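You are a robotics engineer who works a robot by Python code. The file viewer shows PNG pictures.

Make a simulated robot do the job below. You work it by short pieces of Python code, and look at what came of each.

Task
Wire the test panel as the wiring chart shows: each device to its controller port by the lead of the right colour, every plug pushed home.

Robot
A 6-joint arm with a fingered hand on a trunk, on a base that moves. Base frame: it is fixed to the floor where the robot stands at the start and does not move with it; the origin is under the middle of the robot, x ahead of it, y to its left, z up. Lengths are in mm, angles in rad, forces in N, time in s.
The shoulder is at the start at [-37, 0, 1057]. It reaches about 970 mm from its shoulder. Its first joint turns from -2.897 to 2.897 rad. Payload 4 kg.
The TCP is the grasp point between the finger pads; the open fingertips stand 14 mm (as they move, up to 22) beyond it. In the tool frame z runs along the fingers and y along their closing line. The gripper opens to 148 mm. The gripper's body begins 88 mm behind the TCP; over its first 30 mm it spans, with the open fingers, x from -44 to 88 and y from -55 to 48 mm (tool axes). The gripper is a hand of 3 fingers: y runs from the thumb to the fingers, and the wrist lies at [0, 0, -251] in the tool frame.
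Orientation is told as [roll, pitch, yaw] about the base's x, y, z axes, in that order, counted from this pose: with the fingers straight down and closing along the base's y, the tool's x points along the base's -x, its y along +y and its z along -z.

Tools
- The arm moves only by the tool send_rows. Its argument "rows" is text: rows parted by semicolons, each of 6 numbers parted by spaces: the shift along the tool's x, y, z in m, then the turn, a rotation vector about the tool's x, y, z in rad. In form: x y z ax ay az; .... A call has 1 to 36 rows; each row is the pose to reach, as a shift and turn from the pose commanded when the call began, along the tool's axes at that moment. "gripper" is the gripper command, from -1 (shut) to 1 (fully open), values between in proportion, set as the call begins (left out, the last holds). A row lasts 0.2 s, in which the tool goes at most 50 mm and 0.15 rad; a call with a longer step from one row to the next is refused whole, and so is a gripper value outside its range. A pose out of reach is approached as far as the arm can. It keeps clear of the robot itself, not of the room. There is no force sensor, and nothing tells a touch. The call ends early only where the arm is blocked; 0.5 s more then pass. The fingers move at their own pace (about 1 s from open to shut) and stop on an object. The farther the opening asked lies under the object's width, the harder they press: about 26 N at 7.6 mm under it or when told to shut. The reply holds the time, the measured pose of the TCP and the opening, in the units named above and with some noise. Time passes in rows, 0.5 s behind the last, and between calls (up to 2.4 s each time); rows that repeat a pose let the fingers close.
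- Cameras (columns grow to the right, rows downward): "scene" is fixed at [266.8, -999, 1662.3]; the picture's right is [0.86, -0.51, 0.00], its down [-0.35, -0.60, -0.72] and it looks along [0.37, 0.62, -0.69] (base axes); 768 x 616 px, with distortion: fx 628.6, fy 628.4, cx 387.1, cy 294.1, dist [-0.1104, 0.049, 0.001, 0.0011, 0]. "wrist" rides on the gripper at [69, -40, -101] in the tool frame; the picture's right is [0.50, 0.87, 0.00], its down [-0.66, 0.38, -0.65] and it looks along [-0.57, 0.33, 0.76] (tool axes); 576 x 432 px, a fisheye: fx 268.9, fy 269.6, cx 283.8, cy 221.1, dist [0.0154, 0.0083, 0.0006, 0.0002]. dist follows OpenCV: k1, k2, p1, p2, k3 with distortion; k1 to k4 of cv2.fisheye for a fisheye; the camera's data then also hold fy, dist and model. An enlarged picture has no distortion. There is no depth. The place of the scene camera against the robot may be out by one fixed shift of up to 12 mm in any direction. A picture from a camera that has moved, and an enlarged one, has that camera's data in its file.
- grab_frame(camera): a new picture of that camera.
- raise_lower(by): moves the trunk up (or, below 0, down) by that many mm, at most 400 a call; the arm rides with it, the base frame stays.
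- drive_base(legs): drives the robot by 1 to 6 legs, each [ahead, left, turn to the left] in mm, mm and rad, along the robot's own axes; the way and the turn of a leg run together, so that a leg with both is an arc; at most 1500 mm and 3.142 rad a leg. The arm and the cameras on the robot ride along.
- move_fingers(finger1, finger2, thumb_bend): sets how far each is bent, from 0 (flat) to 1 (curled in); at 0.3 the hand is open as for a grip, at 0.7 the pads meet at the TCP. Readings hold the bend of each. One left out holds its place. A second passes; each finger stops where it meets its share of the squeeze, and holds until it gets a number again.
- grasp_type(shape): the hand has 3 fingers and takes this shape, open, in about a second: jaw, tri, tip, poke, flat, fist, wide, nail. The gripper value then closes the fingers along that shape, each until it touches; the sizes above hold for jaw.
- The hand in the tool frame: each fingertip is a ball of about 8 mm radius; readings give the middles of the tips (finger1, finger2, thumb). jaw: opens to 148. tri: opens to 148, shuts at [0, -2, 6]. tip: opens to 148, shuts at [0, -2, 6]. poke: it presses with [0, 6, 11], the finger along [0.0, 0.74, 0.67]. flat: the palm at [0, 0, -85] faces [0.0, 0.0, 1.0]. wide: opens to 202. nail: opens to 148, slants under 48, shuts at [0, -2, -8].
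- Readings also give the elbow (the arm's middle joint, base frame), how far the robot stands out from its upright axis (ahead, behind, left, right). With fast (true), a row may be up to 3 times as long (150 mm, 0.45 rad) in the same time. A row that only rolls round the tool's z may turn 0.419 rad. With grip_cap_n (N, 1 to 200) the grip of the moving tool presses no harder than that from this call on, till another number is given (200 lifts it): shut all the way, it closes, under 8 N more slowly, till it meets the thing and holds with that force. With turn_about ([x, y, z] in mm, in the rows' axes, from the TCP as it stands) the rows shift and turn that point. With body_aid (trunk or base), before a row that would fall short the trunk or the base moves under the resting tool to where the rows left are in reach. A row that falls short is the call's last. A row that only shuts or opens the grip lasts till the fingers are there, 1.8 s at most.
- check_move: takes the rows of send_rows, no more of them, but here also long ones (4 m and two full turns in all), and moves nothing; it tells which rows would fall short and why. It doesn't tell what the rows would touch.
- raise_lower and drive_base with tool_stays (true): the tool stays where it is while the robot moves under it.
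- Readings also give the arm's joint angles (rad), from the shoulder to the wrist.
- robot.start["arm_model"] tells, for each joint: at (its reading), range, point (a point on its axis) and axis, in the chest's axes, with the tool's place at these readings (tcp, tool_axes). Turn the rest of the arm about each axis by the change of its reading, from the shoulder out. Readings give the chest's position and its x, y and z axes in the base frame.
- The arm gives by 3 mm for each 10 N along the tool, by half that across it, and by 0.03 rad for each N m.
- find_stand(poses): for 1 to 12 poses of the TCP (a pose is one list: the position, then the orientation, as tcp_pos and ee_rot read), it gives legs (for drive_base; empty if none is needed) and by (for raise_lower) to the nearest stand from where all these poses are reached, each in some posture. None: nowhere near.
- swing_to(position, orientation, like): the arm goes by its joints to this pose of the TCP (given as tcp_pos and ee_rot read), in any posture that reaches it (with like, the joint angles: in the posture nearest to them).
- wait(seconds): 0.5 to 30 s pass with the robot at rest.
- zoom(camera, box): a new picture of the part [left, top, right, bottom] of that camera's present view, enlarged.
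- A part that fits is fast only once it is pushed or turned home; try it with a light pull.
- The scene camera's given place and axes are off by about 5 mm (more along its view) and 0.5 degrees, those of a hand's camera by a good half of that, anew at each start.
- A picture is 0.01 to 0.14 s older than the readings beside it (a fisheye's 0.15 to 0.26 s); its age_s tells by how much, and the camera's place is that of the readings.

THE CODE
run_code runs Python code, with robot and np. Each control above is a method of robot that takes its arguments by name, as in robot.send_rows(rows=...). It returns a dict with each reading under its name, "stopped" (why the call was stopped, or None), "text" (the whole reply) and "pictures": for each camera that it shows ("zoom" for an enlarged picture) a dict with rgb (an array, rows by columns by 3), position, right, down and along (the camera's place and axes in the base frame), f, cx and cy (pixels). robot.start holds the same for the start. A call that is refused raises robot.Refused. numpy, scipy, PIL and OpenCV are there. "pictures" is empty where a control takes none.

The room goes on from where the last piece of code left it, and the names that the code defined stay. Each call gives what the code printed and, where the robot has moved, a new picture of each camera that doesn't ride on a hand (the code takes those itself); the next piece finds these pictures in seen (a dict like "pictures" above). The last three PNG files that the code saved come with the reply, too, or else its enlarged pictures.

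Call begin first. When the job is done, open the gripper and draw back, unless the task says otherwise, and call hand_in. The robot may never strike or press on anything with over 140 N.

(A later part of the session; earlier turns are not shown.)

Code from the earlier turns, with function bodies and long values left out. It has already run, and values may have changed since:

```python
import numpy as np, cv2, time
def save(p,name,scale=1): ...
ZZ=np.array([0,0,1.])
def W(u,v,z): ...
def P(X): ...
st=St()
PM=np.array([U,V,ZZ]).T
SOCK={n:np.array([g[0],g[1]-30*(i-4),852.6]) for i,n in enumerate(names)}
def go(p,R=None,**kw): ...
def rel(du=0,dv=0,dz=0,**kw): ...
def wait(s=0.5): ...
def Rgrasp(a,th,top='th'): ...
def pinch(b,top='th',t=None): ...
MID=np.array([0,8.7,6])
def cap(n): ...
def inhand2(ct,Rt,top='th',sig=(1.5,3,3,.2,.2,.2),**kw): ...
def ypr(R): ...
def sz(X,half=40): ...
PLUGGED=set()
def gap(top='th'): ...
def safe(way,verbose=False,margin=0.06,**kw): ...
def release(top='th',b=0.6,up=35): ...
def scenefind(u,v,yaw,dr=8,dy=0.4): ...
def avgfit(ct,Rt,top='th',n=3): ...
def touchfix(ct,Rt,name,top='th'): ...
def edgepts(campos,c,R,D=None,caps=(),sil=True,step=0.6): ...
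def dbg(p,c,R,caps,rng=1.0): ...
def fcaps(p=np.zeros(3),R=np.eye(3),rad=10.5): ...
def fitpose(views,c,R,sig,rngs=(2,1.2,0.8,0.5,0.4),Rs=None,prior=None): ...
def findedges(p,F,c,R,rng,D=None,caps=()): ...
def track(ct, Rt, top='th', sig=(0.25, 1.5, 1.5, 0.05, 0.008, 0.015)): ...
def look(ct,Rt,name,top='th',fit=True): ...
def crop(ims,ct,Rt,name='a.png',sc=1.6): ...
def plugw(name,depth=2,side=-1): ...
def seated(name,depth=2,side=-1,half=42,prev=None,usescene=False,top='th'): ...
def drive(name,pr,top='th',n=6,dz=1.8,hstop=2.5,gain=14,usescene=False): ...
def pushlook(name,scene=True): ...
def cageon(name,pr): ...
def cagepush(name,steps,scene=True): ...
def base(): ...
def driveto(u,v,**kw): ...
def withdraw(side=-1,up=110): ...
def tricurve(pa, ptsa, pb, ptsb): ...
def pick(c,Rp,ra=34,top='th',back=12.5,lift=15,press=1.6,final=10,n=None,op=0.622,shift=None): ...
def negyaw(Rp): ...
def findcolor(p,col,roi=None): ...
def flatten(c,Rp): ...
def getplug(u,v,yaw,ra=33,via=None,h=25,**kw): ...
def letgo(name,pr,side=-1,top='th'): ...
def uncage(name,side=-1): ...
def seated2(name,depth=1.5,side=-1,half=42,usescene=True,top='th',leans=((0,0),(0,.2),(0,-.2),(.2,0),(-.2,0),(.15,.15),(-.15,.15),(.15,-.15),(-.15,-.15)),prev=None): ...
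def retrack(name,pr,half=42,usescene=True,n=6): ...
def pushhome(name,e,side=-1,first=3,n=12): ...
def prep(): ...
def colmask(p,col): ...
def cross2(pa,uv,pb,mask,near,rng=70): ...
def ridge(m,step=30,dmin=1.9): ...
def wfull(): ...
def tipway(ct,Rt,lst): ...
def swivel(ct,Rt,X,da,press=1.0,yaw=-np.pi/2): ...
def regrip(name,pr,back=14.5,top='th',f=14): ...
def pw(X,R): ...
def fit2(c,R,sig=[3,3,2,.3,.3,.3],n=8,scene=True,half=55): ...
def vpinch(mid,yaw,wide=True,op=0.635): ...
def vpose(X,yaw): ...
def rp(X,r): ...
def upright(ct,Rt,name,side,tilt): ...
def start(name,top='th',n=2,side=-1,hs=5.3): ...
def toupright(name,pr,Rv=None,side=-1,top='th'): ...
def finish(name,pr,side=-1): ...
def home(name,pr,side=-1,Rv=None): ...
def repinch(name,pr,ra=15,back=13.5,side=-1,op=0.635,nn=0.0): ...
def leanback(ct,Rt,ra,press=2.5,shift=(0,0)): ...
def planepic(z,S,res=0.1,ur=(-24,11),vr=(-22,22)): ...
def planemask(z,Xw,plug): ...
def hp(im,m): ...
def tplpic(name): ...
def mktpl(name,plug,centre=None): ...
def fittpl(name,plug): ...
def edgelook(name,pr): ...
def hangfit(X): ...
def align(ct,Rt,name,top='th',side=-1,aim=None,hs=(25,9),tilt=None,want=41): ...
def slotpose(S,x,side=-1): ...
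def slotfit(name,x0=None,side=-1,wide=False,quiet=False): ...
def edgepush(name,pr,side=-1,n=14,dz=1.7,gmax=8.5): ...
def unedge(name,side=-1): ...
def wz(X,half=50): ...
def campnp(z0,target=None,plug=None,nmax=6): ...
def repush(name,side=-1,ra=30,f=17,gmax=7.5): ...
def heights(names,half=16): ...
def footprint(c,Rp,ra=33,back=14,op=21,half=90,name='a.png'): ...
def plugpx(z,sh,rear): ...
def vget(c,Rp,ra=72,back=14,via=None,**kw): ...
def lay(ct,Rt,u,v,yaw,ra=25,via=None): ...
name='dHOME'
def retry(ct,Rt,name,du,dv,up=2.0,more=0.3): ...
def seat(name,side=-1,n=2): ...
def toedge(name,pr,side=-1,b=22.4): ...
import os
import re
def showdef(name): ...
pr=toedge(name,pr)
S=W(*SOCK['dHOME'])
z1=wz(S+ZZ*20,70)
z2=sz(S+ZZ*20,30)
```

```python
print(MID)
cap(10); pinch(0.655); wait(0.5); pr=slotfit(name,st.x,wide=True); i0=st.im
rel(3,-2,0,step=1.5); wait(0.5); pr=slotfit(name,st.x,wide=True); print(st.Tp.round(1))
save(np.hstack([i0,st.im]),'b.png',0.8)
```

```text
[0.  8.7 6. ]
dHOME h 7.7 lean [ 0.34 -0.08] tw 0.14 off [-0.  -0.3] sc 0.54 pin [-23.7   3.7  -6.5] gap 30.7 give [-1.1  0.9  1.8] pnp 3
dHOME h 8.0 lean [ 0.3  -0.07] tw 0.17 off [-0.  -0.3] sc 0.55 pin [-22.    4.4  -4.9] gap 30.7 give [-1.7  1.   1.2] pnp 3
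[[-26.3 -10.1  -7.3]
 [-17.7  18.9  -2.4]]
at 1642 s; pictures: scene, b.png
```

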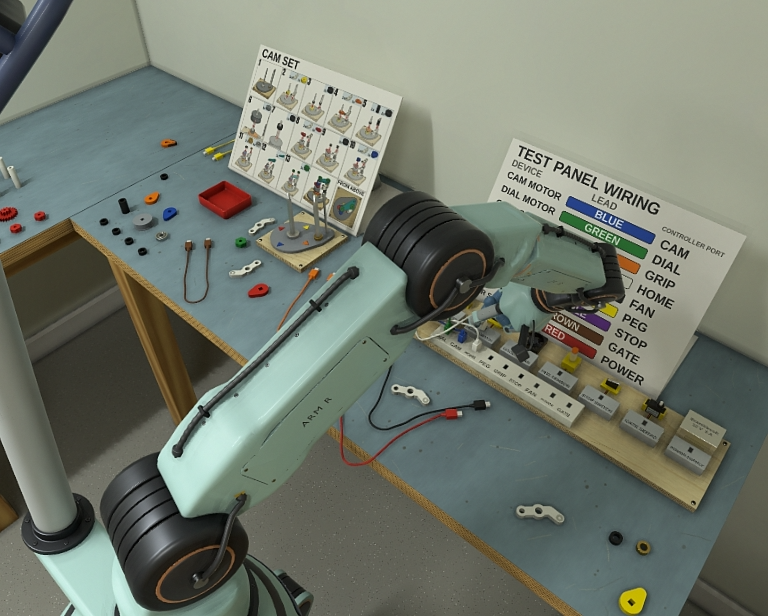

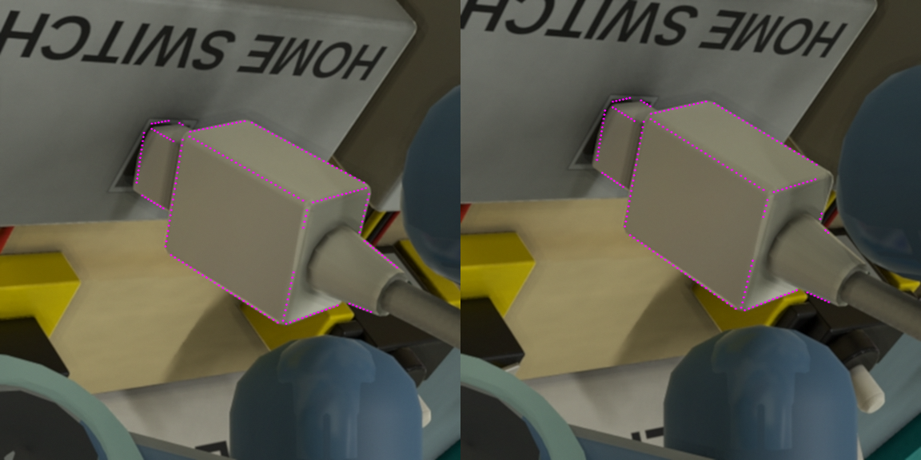

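```python
z1=wz(S+ZZ*4,22); z2=sz(S+ZZ*14,16)
save(z1['rgb'],'a.png'); save(z2['rgb'],'b.png')
pr=slotfit(name,st.x)
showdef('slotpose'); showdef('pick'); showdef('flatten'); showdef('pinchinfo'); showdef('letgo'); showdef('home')
```

```text
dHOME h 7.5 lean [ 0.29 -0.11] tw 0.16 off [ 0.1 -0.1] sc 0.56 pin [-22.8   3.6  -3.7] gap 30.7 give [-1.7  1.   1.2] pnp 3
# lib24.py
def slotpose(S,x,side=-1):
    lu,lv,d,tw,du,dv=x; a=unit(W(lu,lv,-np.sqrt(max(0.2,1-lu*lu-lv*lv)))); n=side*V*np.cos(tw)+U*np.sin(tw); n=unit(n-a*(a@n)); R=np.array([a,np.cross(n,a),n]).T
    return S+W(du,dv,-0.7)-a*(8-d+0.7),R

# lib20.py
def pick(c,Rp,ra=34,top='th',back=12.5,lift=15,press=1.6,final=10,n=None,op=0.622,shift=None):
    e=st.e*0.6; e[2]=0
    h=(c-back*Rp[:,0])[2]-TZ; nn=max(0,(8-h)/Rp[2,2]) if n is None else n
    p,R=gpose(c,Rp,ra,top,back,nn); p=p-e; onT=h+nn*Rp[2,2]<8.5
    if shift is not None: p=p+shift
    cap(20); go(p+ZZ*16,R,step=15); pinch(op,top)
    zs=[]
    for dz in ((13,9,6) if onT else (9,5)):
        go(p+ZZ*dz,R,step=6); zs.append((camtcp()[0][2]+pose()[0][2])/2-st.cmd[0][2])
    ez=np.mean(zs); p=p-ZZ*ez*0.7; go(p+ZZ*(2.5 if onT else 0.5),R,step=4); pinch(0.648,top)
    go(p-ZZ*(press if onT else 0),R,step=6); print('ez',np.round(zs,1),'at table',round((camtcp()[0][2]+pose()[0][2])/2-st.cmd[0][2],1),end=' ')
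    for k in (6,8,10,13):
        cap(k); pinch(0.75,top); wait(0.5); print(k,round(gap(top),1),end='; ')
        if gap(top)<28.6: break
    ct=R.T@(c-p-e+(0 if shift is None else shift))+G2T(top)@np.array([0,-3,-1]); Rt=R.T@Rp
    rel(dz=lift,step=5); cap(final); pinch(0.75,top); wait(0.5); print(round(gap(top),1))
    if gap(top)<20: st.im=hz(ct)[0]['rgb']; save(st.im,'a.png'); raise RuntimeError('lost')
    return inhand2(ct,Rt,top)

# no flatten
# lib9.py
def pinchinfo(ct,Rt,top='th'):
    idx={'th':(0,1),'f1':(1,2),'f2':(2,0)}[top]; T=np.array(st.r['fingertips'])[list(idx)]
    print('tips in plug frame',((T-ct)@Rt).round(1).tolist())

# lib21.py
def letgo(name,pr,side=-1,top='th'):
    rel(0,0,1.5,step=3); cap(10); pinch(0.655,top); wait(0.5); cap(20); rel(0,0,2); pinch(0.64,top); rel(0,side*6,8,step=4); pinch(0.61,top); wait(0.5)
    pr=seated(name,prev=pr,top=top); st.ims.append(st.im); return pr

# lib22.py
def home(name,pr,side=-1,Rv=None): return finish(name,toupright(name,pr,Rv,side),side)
at 1642 s; pictures: a.png, b.png
```

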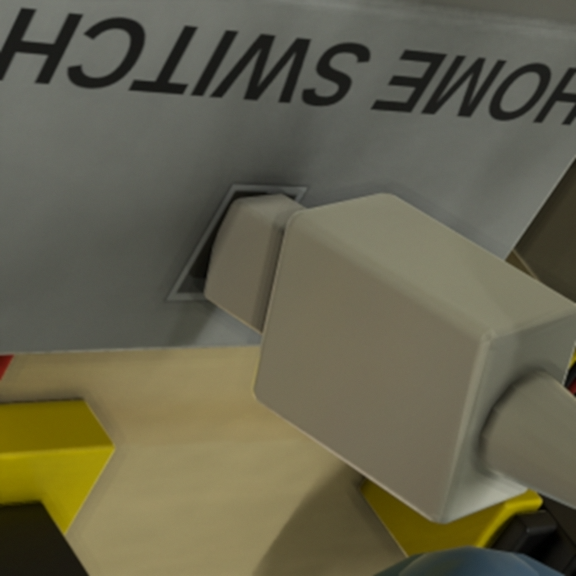

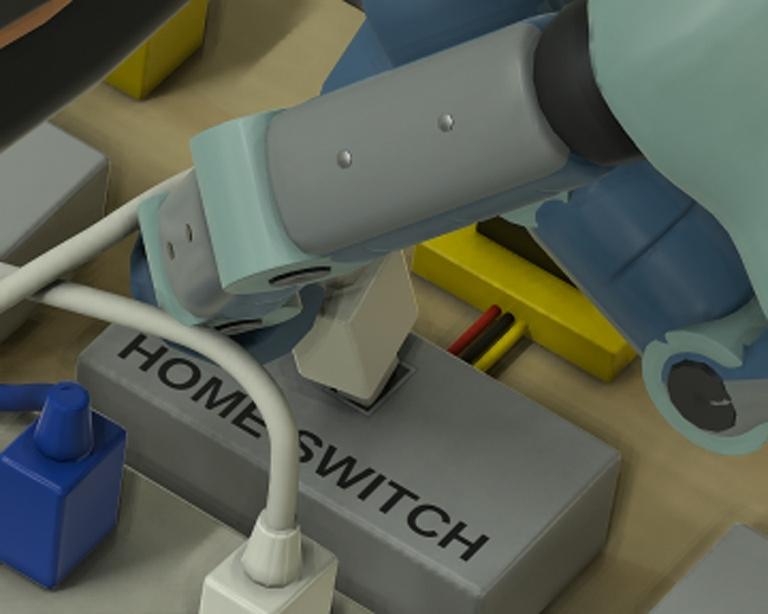

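```python
def mid(): return np.array(st.r['fingertips'])[:2].mean(0)
cap(10); pinch(0.64); print(gap())
c,Rp=pr
# hand orientation: follow plug lean in u by 70 %, twist fully
xh=st.x.copy(); xh[0]*=0.7; xh[1]=0; xh[3]*=0.8
_,Rh=slotpose(S,xh,-1); R1=Rh@Rgrasp(np.array([1.,0,0]),np.radians(90-38))
e=W(st.give[0],st.give[1],0.8)
M=np.array([0,8.2,5.5])
X=c+Rp@np.array([-21,0,0.5])-e
go(X-R1@M,R1,step=2,astep=0.04); wait(0.5); pr=slotfit(name,st.x); i0=st.im; print(st.Tp.round(1))
save(i0,'b.png')
```

```text
32.40308627276112
dHOME h 7.9 lean [0.37 0.02] tw 0.12 off [ 0.  -0.2] sc 0.58 pin [-21.8   4.4  -4.4] gap 32.3 give [-0.8  0.6  1.7] pnp 3
[[-25.2 -11.4  -4.4]
 [-18.4  20.2  -4.3]]
at 1645 s; pictures: scene, b.png
```

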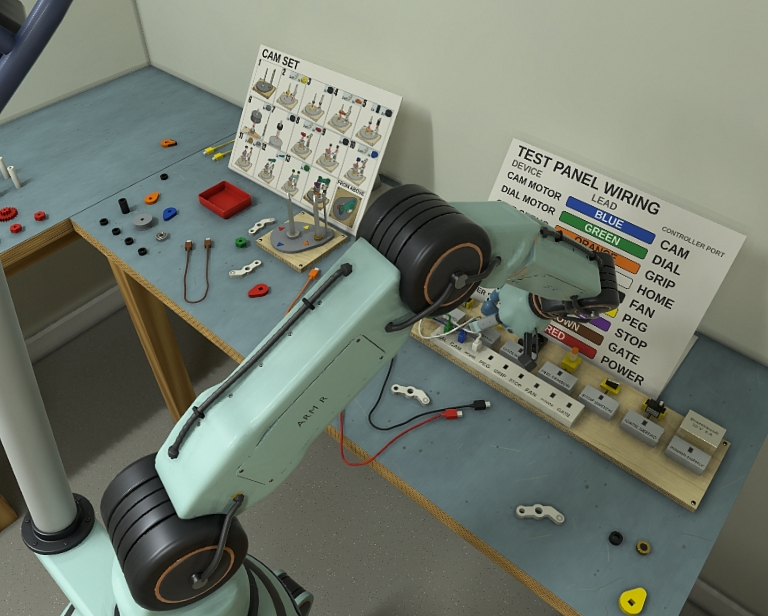

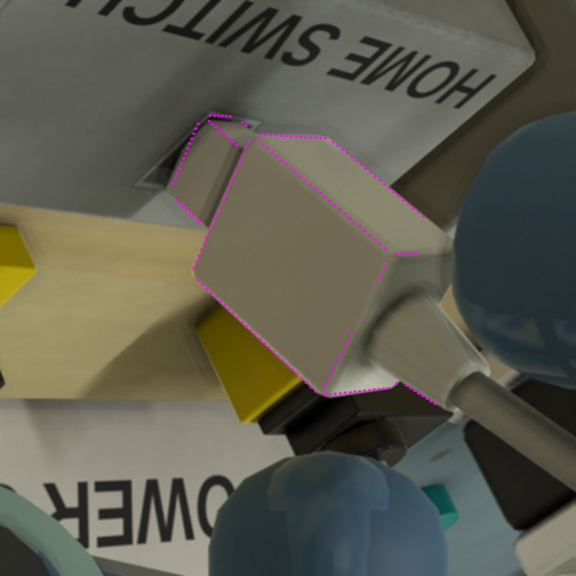

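```python
rel(2.0,-0.7,-2.5,step=1.5); wait(0.5); pr=slotfit(name,st.x); i0=st.im; print(st.Tp.round(1))
save(i0,'b.png')
```

```text
dHOME h 7.2 lean [0.39 0.03] tw 0.15 off [ 0.2 -0.1] sc 0.59 pin [-18.9   3.9  -2.3] gap 34.2 give [-1.9  0.9  2. ] pnp 3
[[-21.6 -13.   -1.3]
 [-16.2  20.8  -3.4]]
at 1647 s; pictures: scene, b.png
```

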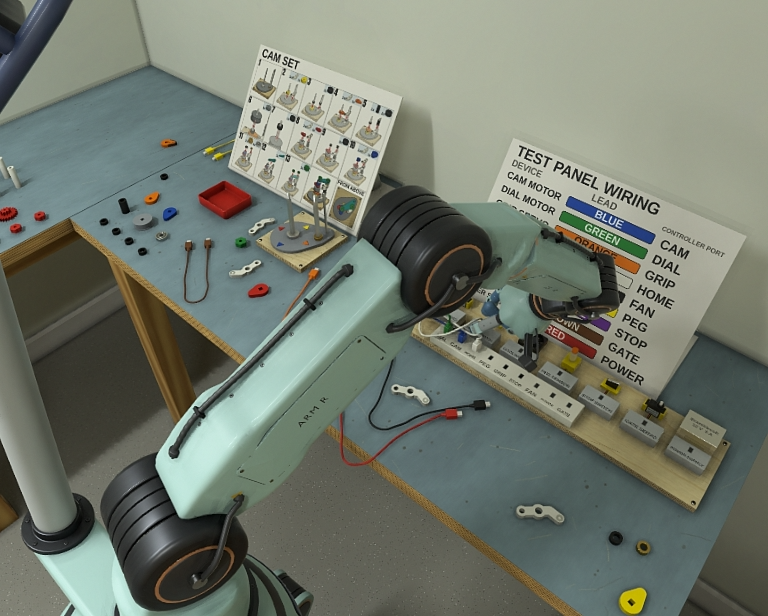

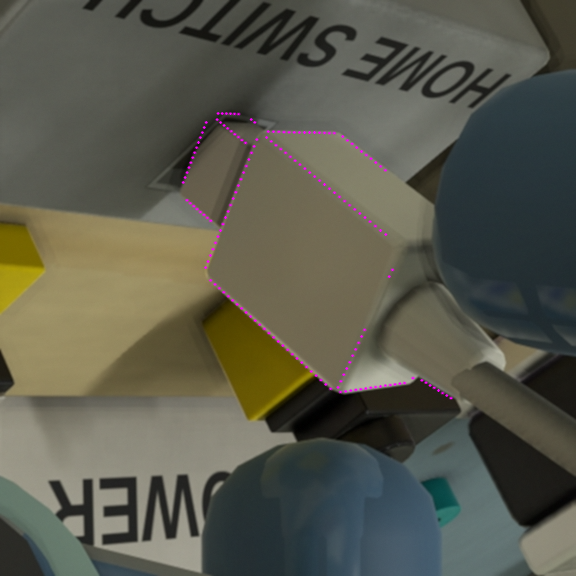

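```python
rel(3.0,0,1.0,step=1.5); wait(0.5); pr=slotfit(name,st.x*[.75,1,1,1,1,1]); i0=st.im; print(st.Tp.round(1))
save(i0,'b.png')
```

```text
dHOME h 8.2 lean [ 0.21 -0.04] tw 0.13 off [ 0.2 -0.2] sc 0.56 pin [-19.3   2.3  -2.2] gap 32.3 give [-1.6  0.8  1.1] pnp 3
[[-19.6 -13.8  -2.1]
 [-19.   18.5  -2.2]]
at 1648 s; pictures: scene, b.png
```

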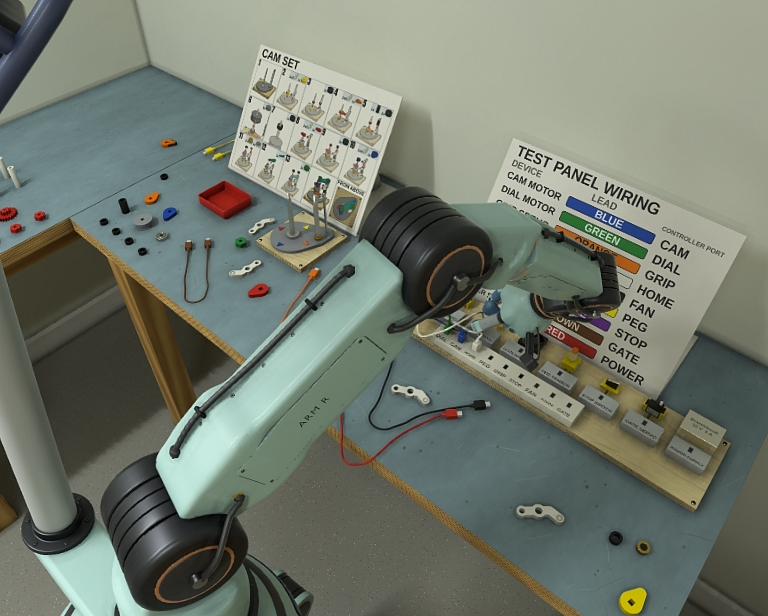

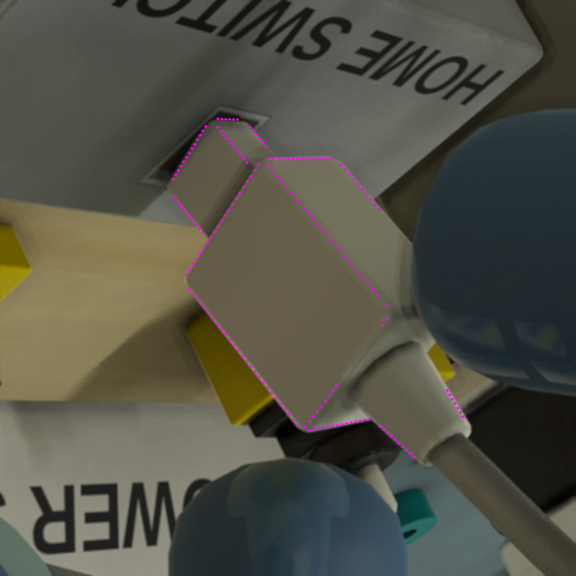

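```python
rel(-0.3,-0.8,-3.2,step=1.5); wait(0.5); pr=slotfit(name,st.x); i0=st.im; print(st.Tp.round(1))
cap(6); pinch(0.76); cap(12); pinch(0.76); wait(0.5); pr=slotfit(name,st.x); print(st.Tp.round(1))
save(np.hstack([i0,st.im]),'b.png',0.8)
```

```text
dHOME h 8.3 lean [ 0.21 -0.05] tw 0.11 off [ 0.4 -0.3] sc 0.57 pin [-16.9   1.4  -1.1] gap 32.3 give [-1.4  0.4  2. ] pnp 3
[[-17.2 -14.7  -0.8]
 [-16.6  17.6  -1.3]]
dHOME h 7.8 lean [0.13 0.08] tw 0.09 off [ 0.5 -0.3] sc 0.57 pin [-16.3  -0.2   0.3] gap 25.3 give [-1.5  0.4  2.1] pnp 3
[[-15.6 -12.8   0. ]
 [-17.1  12.5   0.5]]
at 1654 s; pictures: scene, b.png
```

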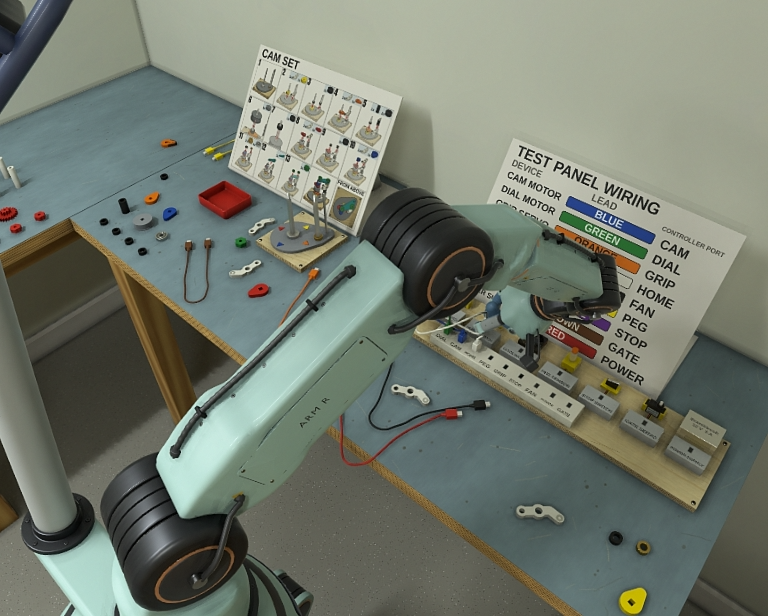

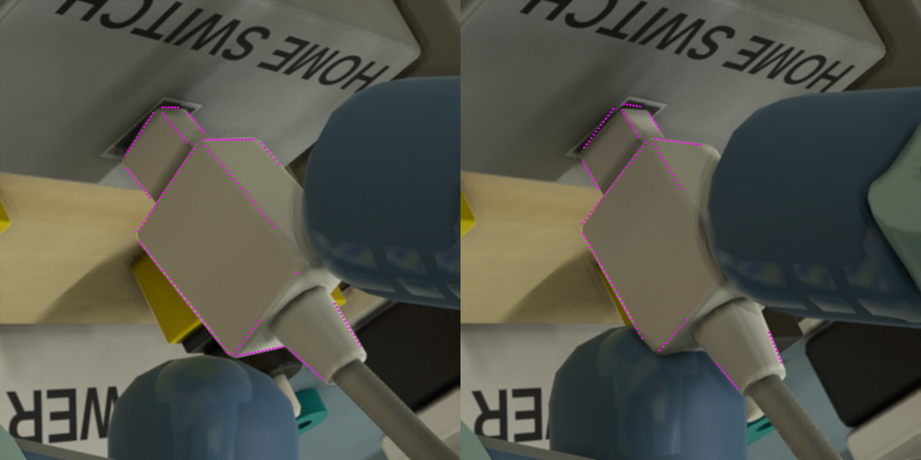

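```python
p,R=st.ptool; c,Rp=pr
ct=R.T@(c-p); Rt=R.T@Rp
PLUGGED.discard('dHOME')
cap(10); rel(0,0,7,step=2); wait(0.5); print(gap())
st.tpl=None
ct,Rt=inhand2(ct,Rt,sig=(1.5,2,2,.15,.15,.15)); save(st.im,'a.png')
```

```text
26.40340887082575
sh [ 0.58 -5.34 16.67] ang 38.3 ax_x 0.039 n_x -0.015 {'n': 117, 'good': 0.87} tips in plug frame [[-16.2, -13.6, 0.2], [-17.2, 12.8, 0.2]]
at 1656 s; pictures: scene, a.png
```

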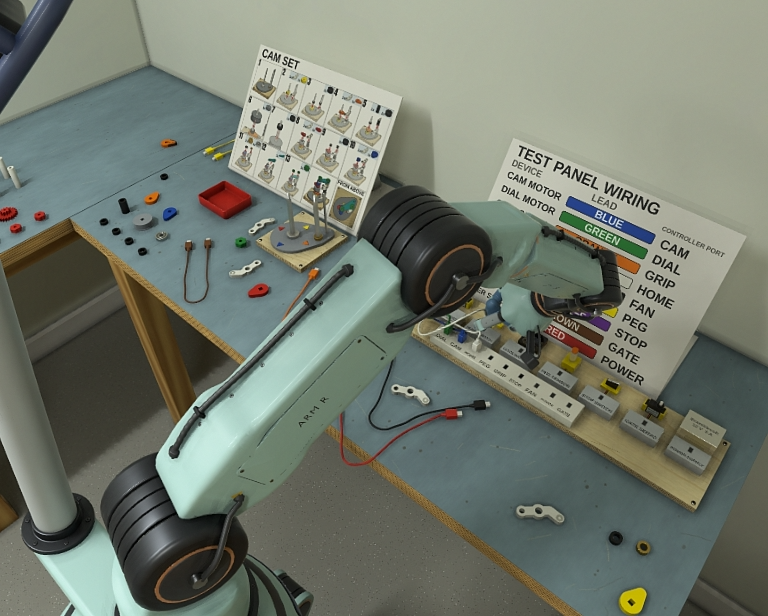

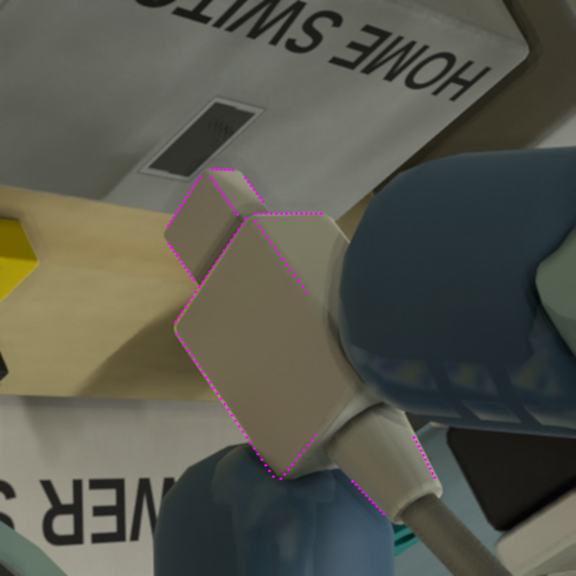

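```python
ct,Rt=align(ct,Rt,name,hs=(9,),aim=(-0.25,-0.15))
```

```text
avgfit [ 1.24 -5.78 15.33] sd [0.04 0.02 0.07] {'n': 119, 'good': 0.97} tips in plug frame [[-15.6, -12.7, -1.3], [-16.3, 13.7, -0.5]]
tip [-1.77 -0.45 11.12] diff [-1.15  0.75  1.37] lean [ 0.011 -0.005] tw 0.032 moved [0.09 0.05 0.13] 0.9 pnp 3 0.03 (True, 0.97)
tip [-0.41  0.13  4.62] diff [-1.32  1.03  1.99] lean [0.002 0.006] tw 0.002 moved [0.11 0.06 0.08] 0.87 pnp 3 0.04 (True, 0.95)
tip [ 0.05 -0.02  1.88] diff [-0.98  1.1   1.57] lean [0.001 0.007] tw 0.004 moved [0.11 0.07 0.08] 0.89 pnp 3 0.03 (True, 0.96)
tip [-0.   -0.    1.93] diff [-0.8   1.22  2.2 ] lean [0.002 0.007] tw 0.005 moved [0.14 0.09 0.11] 0.89 pnp 3 0.03 (True, 0.96)
tip [-0.06 -0.32 -0.25] diff [-0.68  1.01  2.15] lean [0.001 0.007] tw 0.003 moved [0.59 0.43 0.41] 0.89 pnp 3 0.03 (True, 0.99)
tip [-0.3  -0.64 -0.66] diff [-0.92  0.69  3.04] lean [0.001 0.007] tw 0.003 moved [0.6 0.5 0.6] 0.87 pnp 3 0.02 (True, 0.98)
tilt 0.0
at 1662 s; pictures: scene, a.png
```

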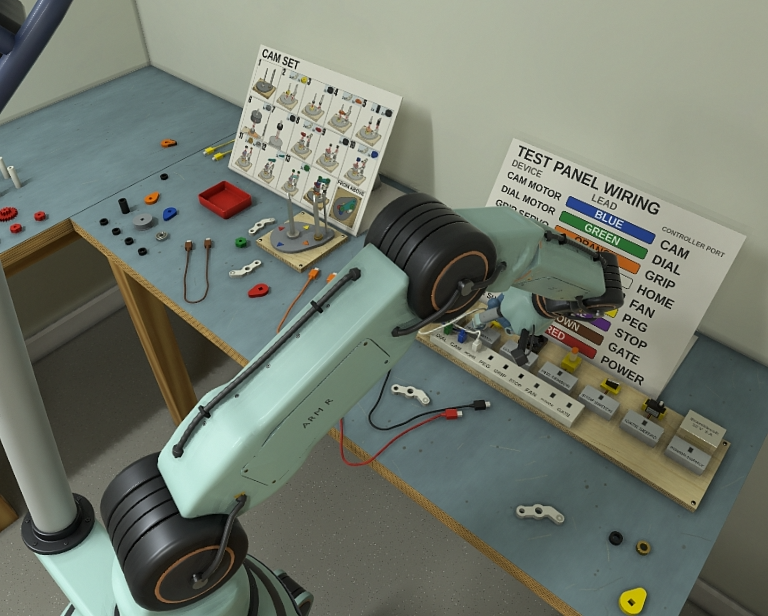

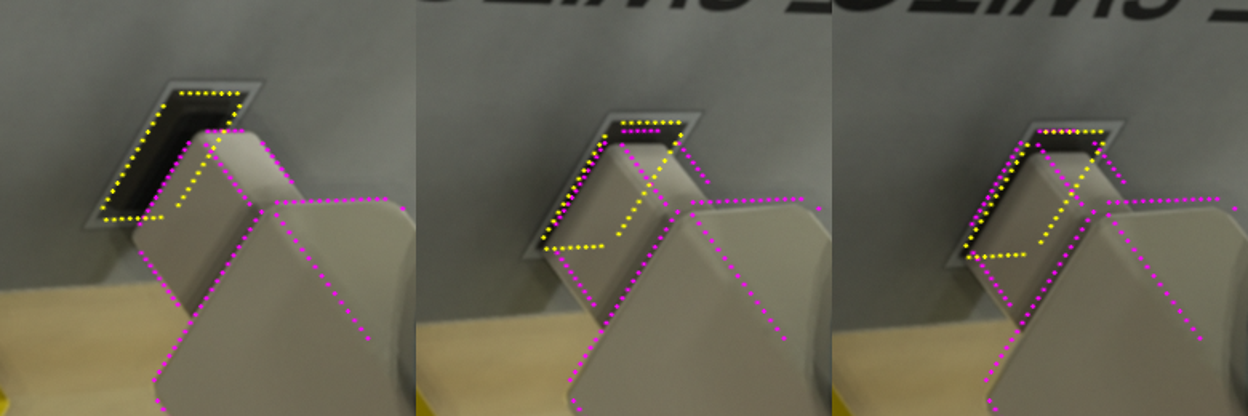

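```python
pr=slotfit(name,[0,0,0.5,0,0,0]); i0=st.im
z1=wz(S+ZZ*4,18); z2=sz(S+ZZ*6,12)
save(np.hstack([i0,z1['rgb']]),'a.png'); save(z2['rgb'],'b.png'); print(st.Tp.round(1))
```

```text
dHOME h 6.7 lean [-0.03 -0.08] tw 0.04 off [ 0.7 -0.4] sc 0.55 pin [-16.4  -1.3   1.4] gap 26.4 give [-0.9  0.6  3. ] pnp 3
[[-15.7 -14.4   0.5]
 [-17.2  11.9   2.3]]
at 1662 s; pictures: a.png, b.png
```

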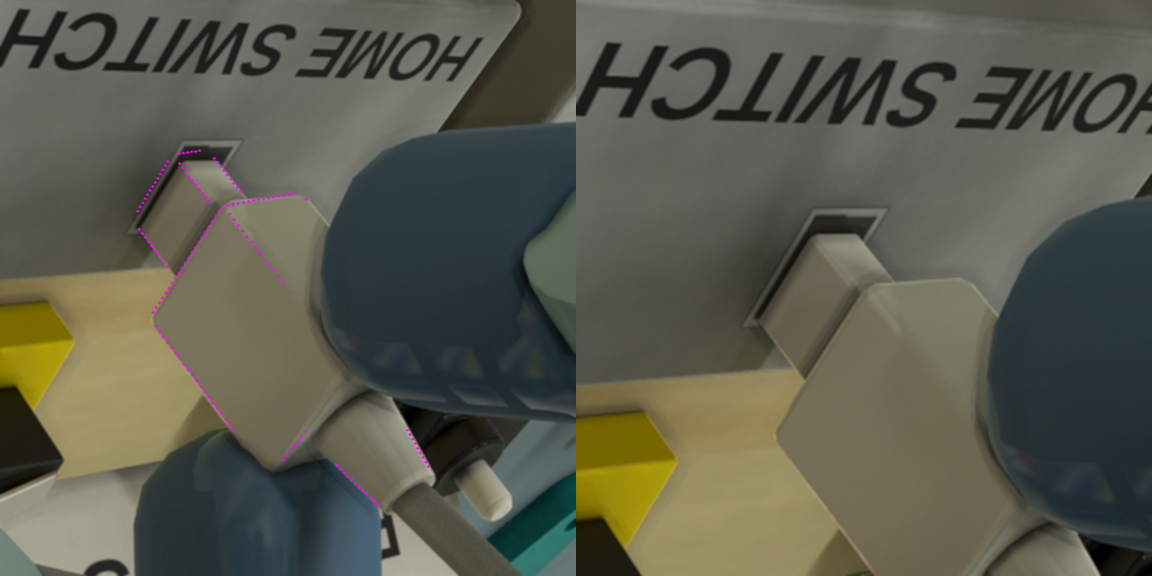

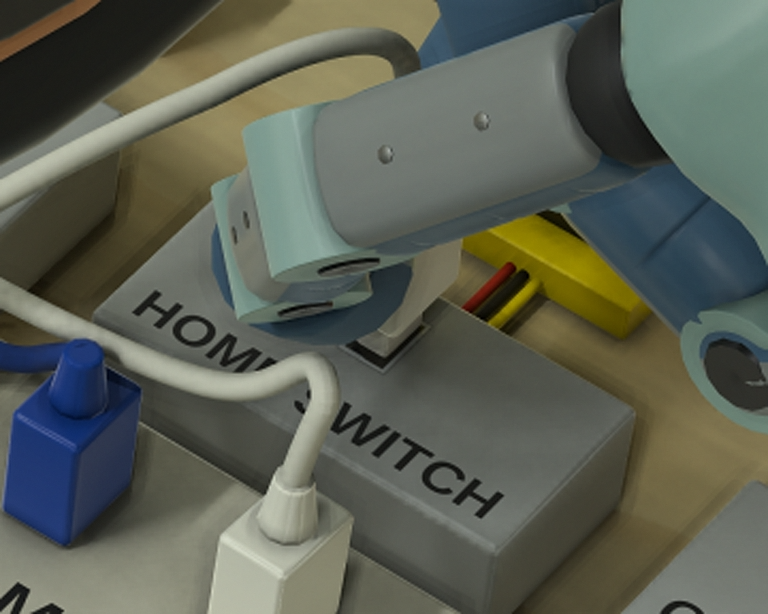

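```python
PLUGGED.discard(name); retry(ct,Rt,name,-0.9,-0.1)
```

```text
tip [-1.79 -0.81  0.27] diff [-1.52  0.61  1.97] lean [0.002 0.006] tw 0.002 moved [1.64 1.11 0.29] 0.79 pnp 3 0.01 (True, 0.98)
tip [-1.65 -0.77 -0.46] diff [-1.37  0.66  2.45] lean [0.004 0.006] tw 0.002 moved [1.51 1.02 0.79] 0.77 pnp 3 0.01 (True, 0.97)
tip [-1.14 -0.53 -1.11] diff [-0.87  0.9   2.9 ] lean [0.002 0.007] tw 0.003 moved [1.24 0.88 0.97] 0.8 pnp 3 0.01 (True, 0.96)
at 1666 s; pictures: scene, a.png
```

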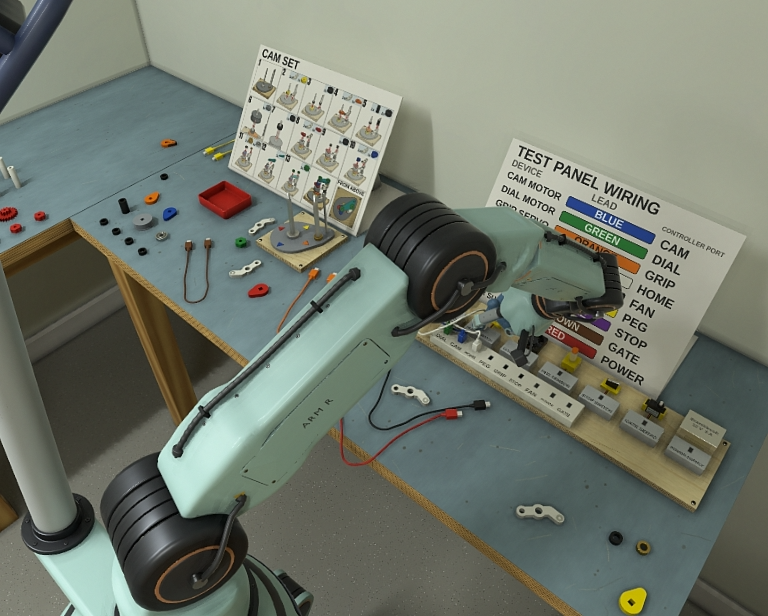

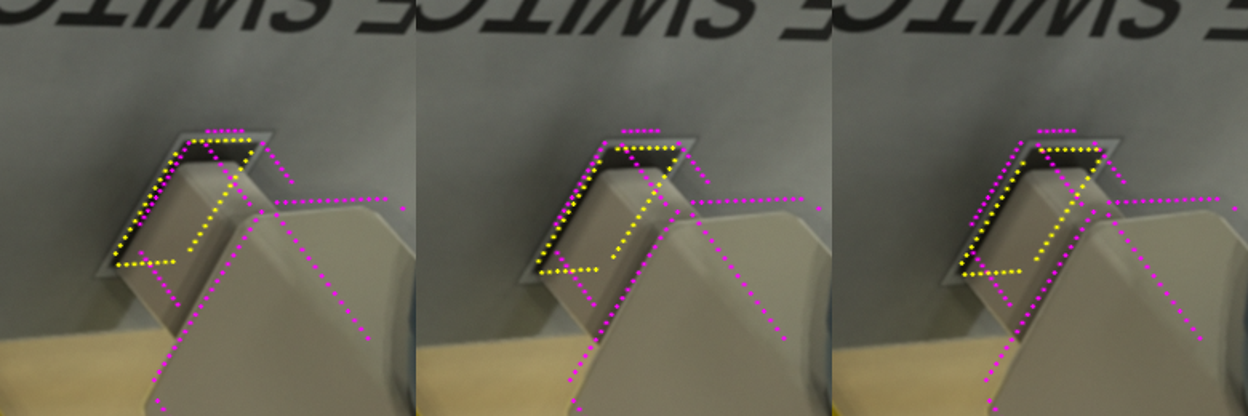

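```python
rel(0,0,4,step=2); wait(0.5); ct,Rt=avgfit(ct,Rt,n=2); ct,Rt=look(ct,Rt,name); ims=[st.im]
aim=(-0.7,-0.3)
rel(aim[0]-st.d[0],aim[1]-st.d[1],1.5-st.d[2]); wait(0.5); ct,Rt=look(ct,Rt,name); ims.append(st.im)
rel((aim[0]-st.d[0])*0.8,(aim[1]-st.d[1])*0.8,-0.2-st.d[2]); wait(0.5); look(ct,Rt,name,fit=False); ims.append(st.im)
rel(0,0,-1.3); wait(0.5); look(ct,Rt,name,fit=False); ims.append(st.im)
crop(ims,ct,Rt,sc=1.5)
```

```text
avgfit [-0.62 -5.39 17.26] sd [0.08 0.02 0.16] {'n': 129, 'good': 0.81} tips in plug frame [[-17.4, -13.9, 0.3], [-17.2, 13.2, 0.4]]
tip [0.78 0.16 0.18] diff [-1.25  0.36  1.38] lean [ 0.045 -0.016] tw 0.022 moved [0.12 0.05 0.12] 0.78 pnp 3 0.02 (True, 0.99)
tip [-0.97 -0.53  1.8 ] diff [-1.52  0.13  1.68] lean [ 0.046 -0.018] tw 0.02 moved [0.08 0.02 0.11] 0.78 pnp 3 0.01 (True, 0.98)
tip [-0.11  0.24 -0.2 ] diff [-0.88  0.72  1.68] lean [ 0.045 -0.015] tw 0.021 moved [0.1  0.07 0.04] 0.8 pnp 3 0.02 (True, 0.97)
tip [-0.32  0.15 -0.84] diff [-1.09  0.62  2.34] lean [ 0.046 -0.017] tw 0.022 moved [0.28 0.25 0.22] 0.8 pnp 3 0.01 (True, 0.98)
at 1670 s; pictures: scene, a.png
```

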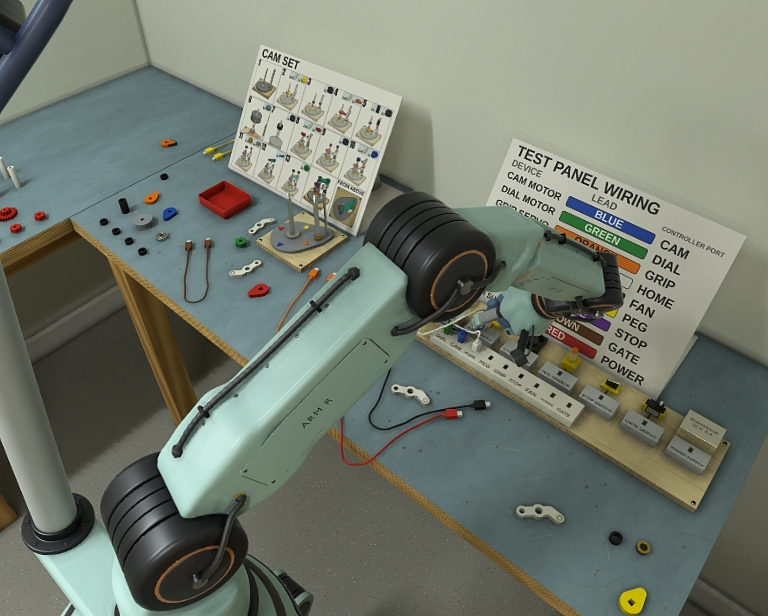

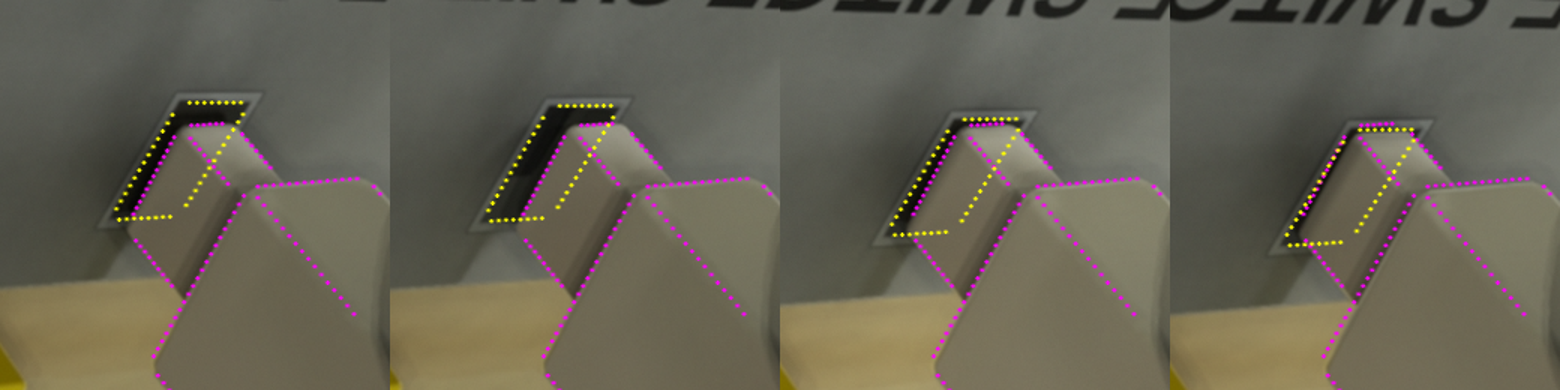

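```python
pr=seat(name); print(st.Tp.round(1))
```

```text
dHOME h 7.4 lean [ 0.05 -0.03] tw 0.04 off [-0.1  0.2] sc 0.53 pin [-17.1  -0.6   0.6] gap 27.0 give [-1.1  0.5  2.3] pnp 3
dHOME h 6.1 lean [ 0.   -0.05] tw 0.05 off [-0.3  0.2] sc 0.54 pin [-17.4  -1.7   1.6] gap 26.5 give [-1.7  0.1  2.5] pnp 3
dHOME h 6.3 lean [0.   0.01] tw 0.05 off [-0.2  0.1] sc 0.56 pin [-17.1  -1.3   1.1] gap 26.5 give [-1.2 -0.3  3.2] pnp 3
[[-16.6 -14.6   0.5]
 [-17.5  11.9   1.8]]
at 1674 s; pictures: scene, a.png
```

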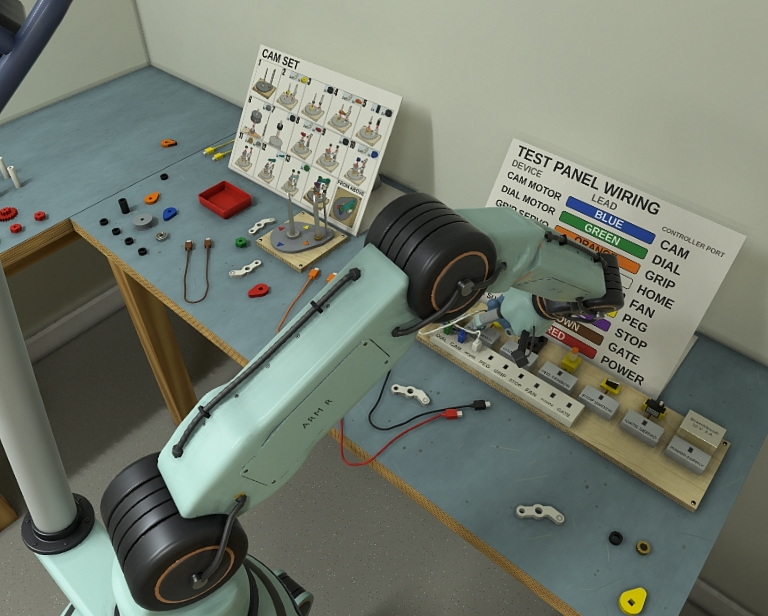

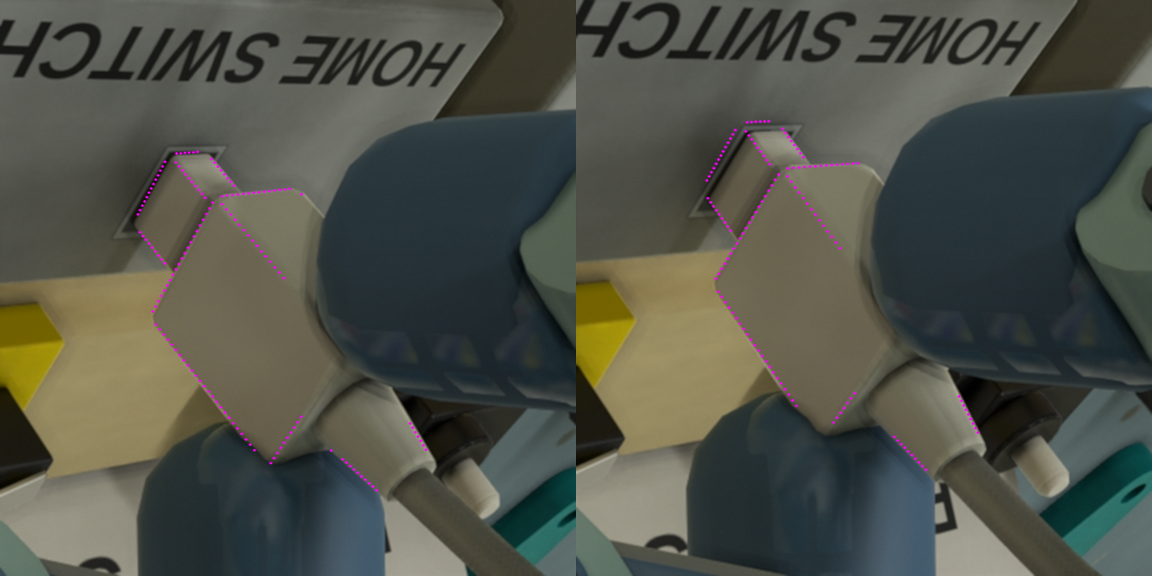

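```python
def pushmore(name,side=-1,n=4,dz=1.3,gmax=6.5):
    for i in range(n):
        l=st.lean if st.h>1.5 else np.zeros(2); pin0=st.pin[0]
        rel(np.clip(l[0]*14,-1.2,1.2),np.clip(l[1]*14,-1.2,1.2),-dz if np.abs(l).max()<0.09 else 0,step=2); wait(0.5); pr=slotfit(name,st.x*[.5,.5,1,1,1,1],side)
        if st.give[2]>gmax or st.pin[0]>-11 or st.h<0.7: break
    save(st.im,'a.png'); return pr
pr=pushmore(name,n=4)
```

```text
dHOME h 5.6 lean [-0.04 -0.01] tw 0.04 off [-0.2  0.2] sc 0.56 pin [-16.5  -1.6   1.4] gap 26.5 give [-0.7  0.   3.3] pnp 3
dHOME h 5.9 lean [0.02 0.07] tw 0.01 off [-0.3  0.1] sc 0.57 pin [-13.3  -0.9   0.7] gap 21.8 give [-1.7  0.4  1.8] pnp 3
dHOME h 5.9 lean [0.02 0.01] tw 0.01 off [-0.1  0. ] sc 0.56 pin [-13.1  -1.3   0.4] gap 21.3 give [-1.9  0.2  2.7] pnp 3
dHOME h 5.6 lean [-0.02 -0.02] tw 0.0 off [-0.1  0.1] sc 0.57 pin [-12.6  -1.2   0.4] gap 21.3 give [-1.4  0.8  3.1] pnp 3
at 1679 s; pictures: scene, a.png
```

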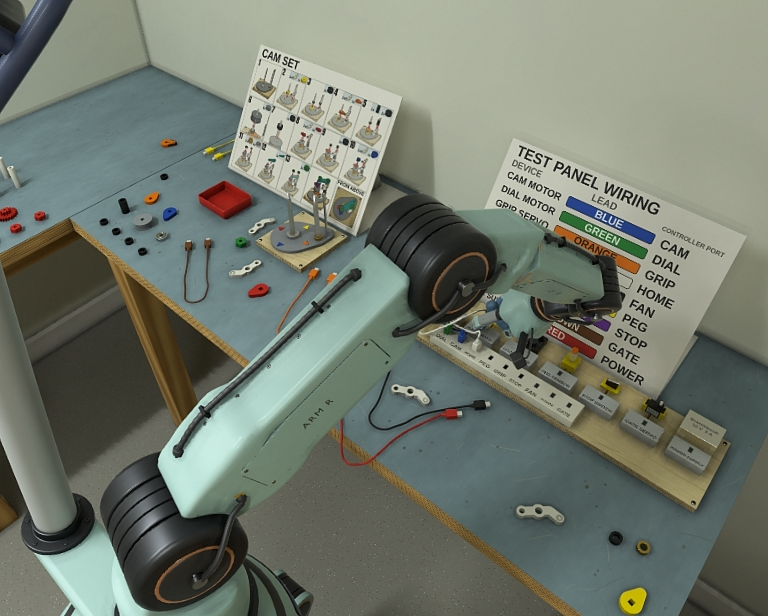

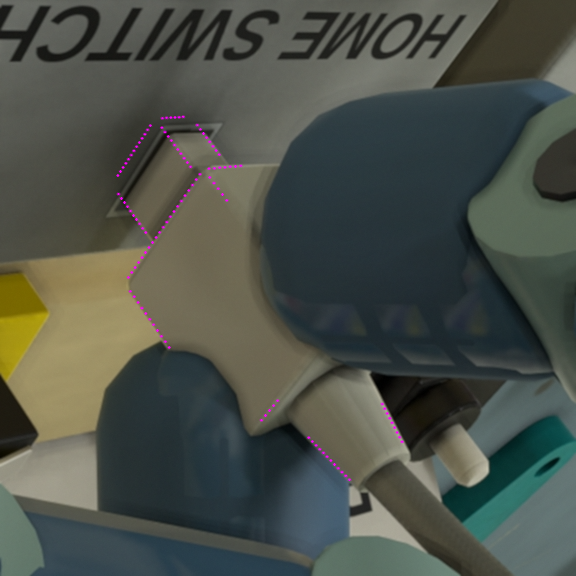

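```python
pr=toedge(name,pr); print(st.Tp.round(1))
```

```text
dHOME h 6.4 lean [ 0.1 -0.1] tw 0.02 off [-0.4  0.2] sc 0.61 pin [-24.5   3.2  -0.4] gap 29.8 give [-1.3  0.6  1.8] pnp 3
   move [-3.5  2.8 -0.6]
dHOME h 6.4 lean [ 0.19 -0.16] tw 0.03 off [-0.2  0.1] sc 0.6 pin [-24.1   2.6  -1.9] gap 29.8 give [-1.   1.1  1.3] pnp 3
   move [-2.7  1.3  0. ]
dHOME h 6.4 lean [ 0.27 -0.16] tw -0.0 off [-0.2  0. ] sc 0.6 pin [-24.4   2.8  -3.2] gap 29.8 give [-0.8  1.   1.2] pnp 3
dHOME h 6.5 lean [ 0.15 -0.09] tw 0.07 off [-0.2  0. ] sc 0.56 pin [-24.5   0.1  -1.8] gap 20.6 give [-0.8  0.9  1.6] pnp 3
[[-26.4 -10.   -1.6]
 [-22.7  10.2  -2. ]]
at 1688 s; pictures: scene, b.png
```

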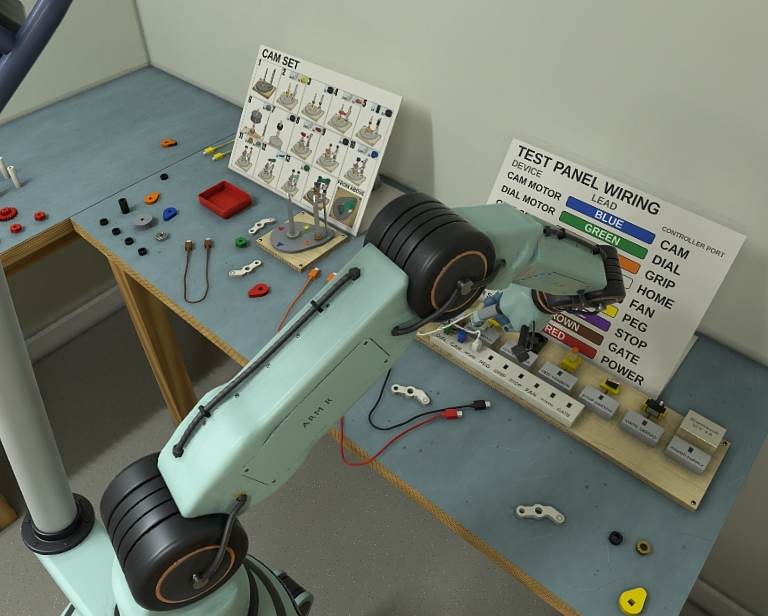

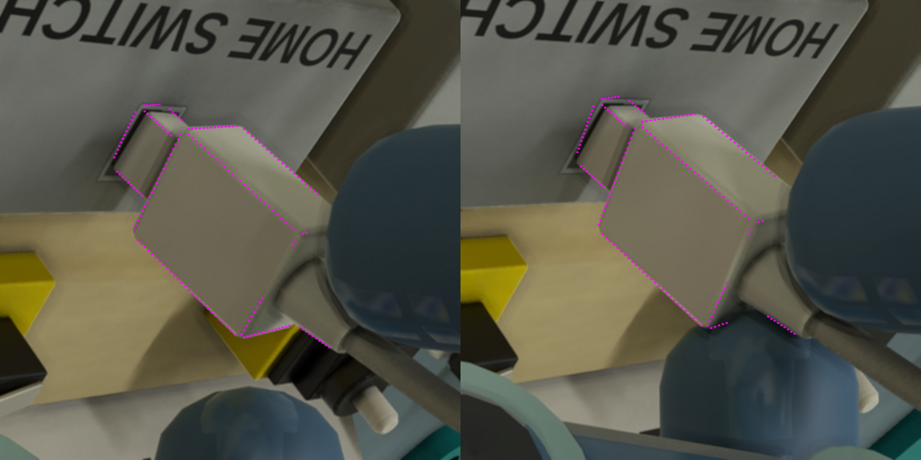

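```python
pr=edgepush(name,pr); print(st.Tp.round(1))
```

```text
dHOME h 6.7 lean [ 0.11 -0.01] tw 0.05 off [-0.3 -0.1] sc 0.54 pin [-24.1  -0.1  -2.1] gap 20.6 give [-1.1  1.   1.6] pnp 3
dHOME h 6.5 lean [0.05 0.01] tw 0.04 off [-0.3  0.1] sc 0.55 pin [-24.2  -0.6  -1.8] gap 20.6 give [-1.3  0.5  1.6] pnp 3
dHOME h 6.6 lean [ 0.03 -0.01] tw 0.04 off [-0.2 -0.1] sc 0.55 pin [-24.3  -0.7  -2.1] gap 20.6 give [-1.8  0.9  1.7] pnp 3
dHOME h 6.1 lean [0.01 0.04] tw 0.02 off [-0.2  0.1] sc 0.54 pin [-23.9  -0.7  -1.4] gap 19.3 give [-1.8  0.9  1.9] pnp 3
dHOME h 5.9 lean [-0.01  0.02] tw -0.0 off [-0.2  0.1] sc 0.57 pin [-23.3  -0.5  -1.4] gap 19.3 give [-1.2  0.8  2.9] pnp 3
dHOME h 5.8 lean [-0.01  0.02] tw 0.01 off [-0.2  0. ] sc 0.57 pin [-22.9  -0.9  -1.7] gap 19.4 give [-0.9  0.1  3.8] pnp 3
dHOME h 5.0 lean [0.02 0.  ] tw 0.03 off [-0.2 -0.1] sc 0.56 pin [-22.3  -0.4  -1.7] gap 19.4 give [-1.3  0.2  4.1] pnp 3
dHOME h 4.4 lean [-0.03 -0.03] tw 0.02 off [-0.1 -0. ] sc 0.55 pin [-22.8  -1.   -1.4] gap 18.1 give [-1.1  0.3  5. ] pnp 3
dHOME h 3.6 lean [-0.04 -0.03] tw 0.01 off [-0.3  0.1] sc 0.58 pin [-22.7  -1.1  -1.7] gap 17.6 give [-0.7  0.5  5. ] pnp 3
dHOME h 1.6 lean [-0.02 -0.01] tw 0.04 off [-0.2 -0. ] sc 0.62 pin [-22.9  -0.9  -1.5] gap 18.7 give [-0.8 -0.1  5. ] pnp 3
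dHOME h 0.5 lean [ 0.02 -0.  ] tw 0.05 off [-0.1  0.1] sc 0.57 pin [-22.4  -0.1  -1.9] gap 18.7 give [-0.7  0.5  5.1] pnp 3
dHOME h -1.0 lean [-0.1  -0.13] tw 0.04 off [-0.4 -0.1] sc 0.57 pin [-23.3  -2.6   1.4] gap 19.1 give [-0.4  0.2  6. ] pnp 3
[[-21.9 -12.1   1.1]
 [-24.6   6.8   1.6]]
at 1701 s; pictures: scene, a.png
```

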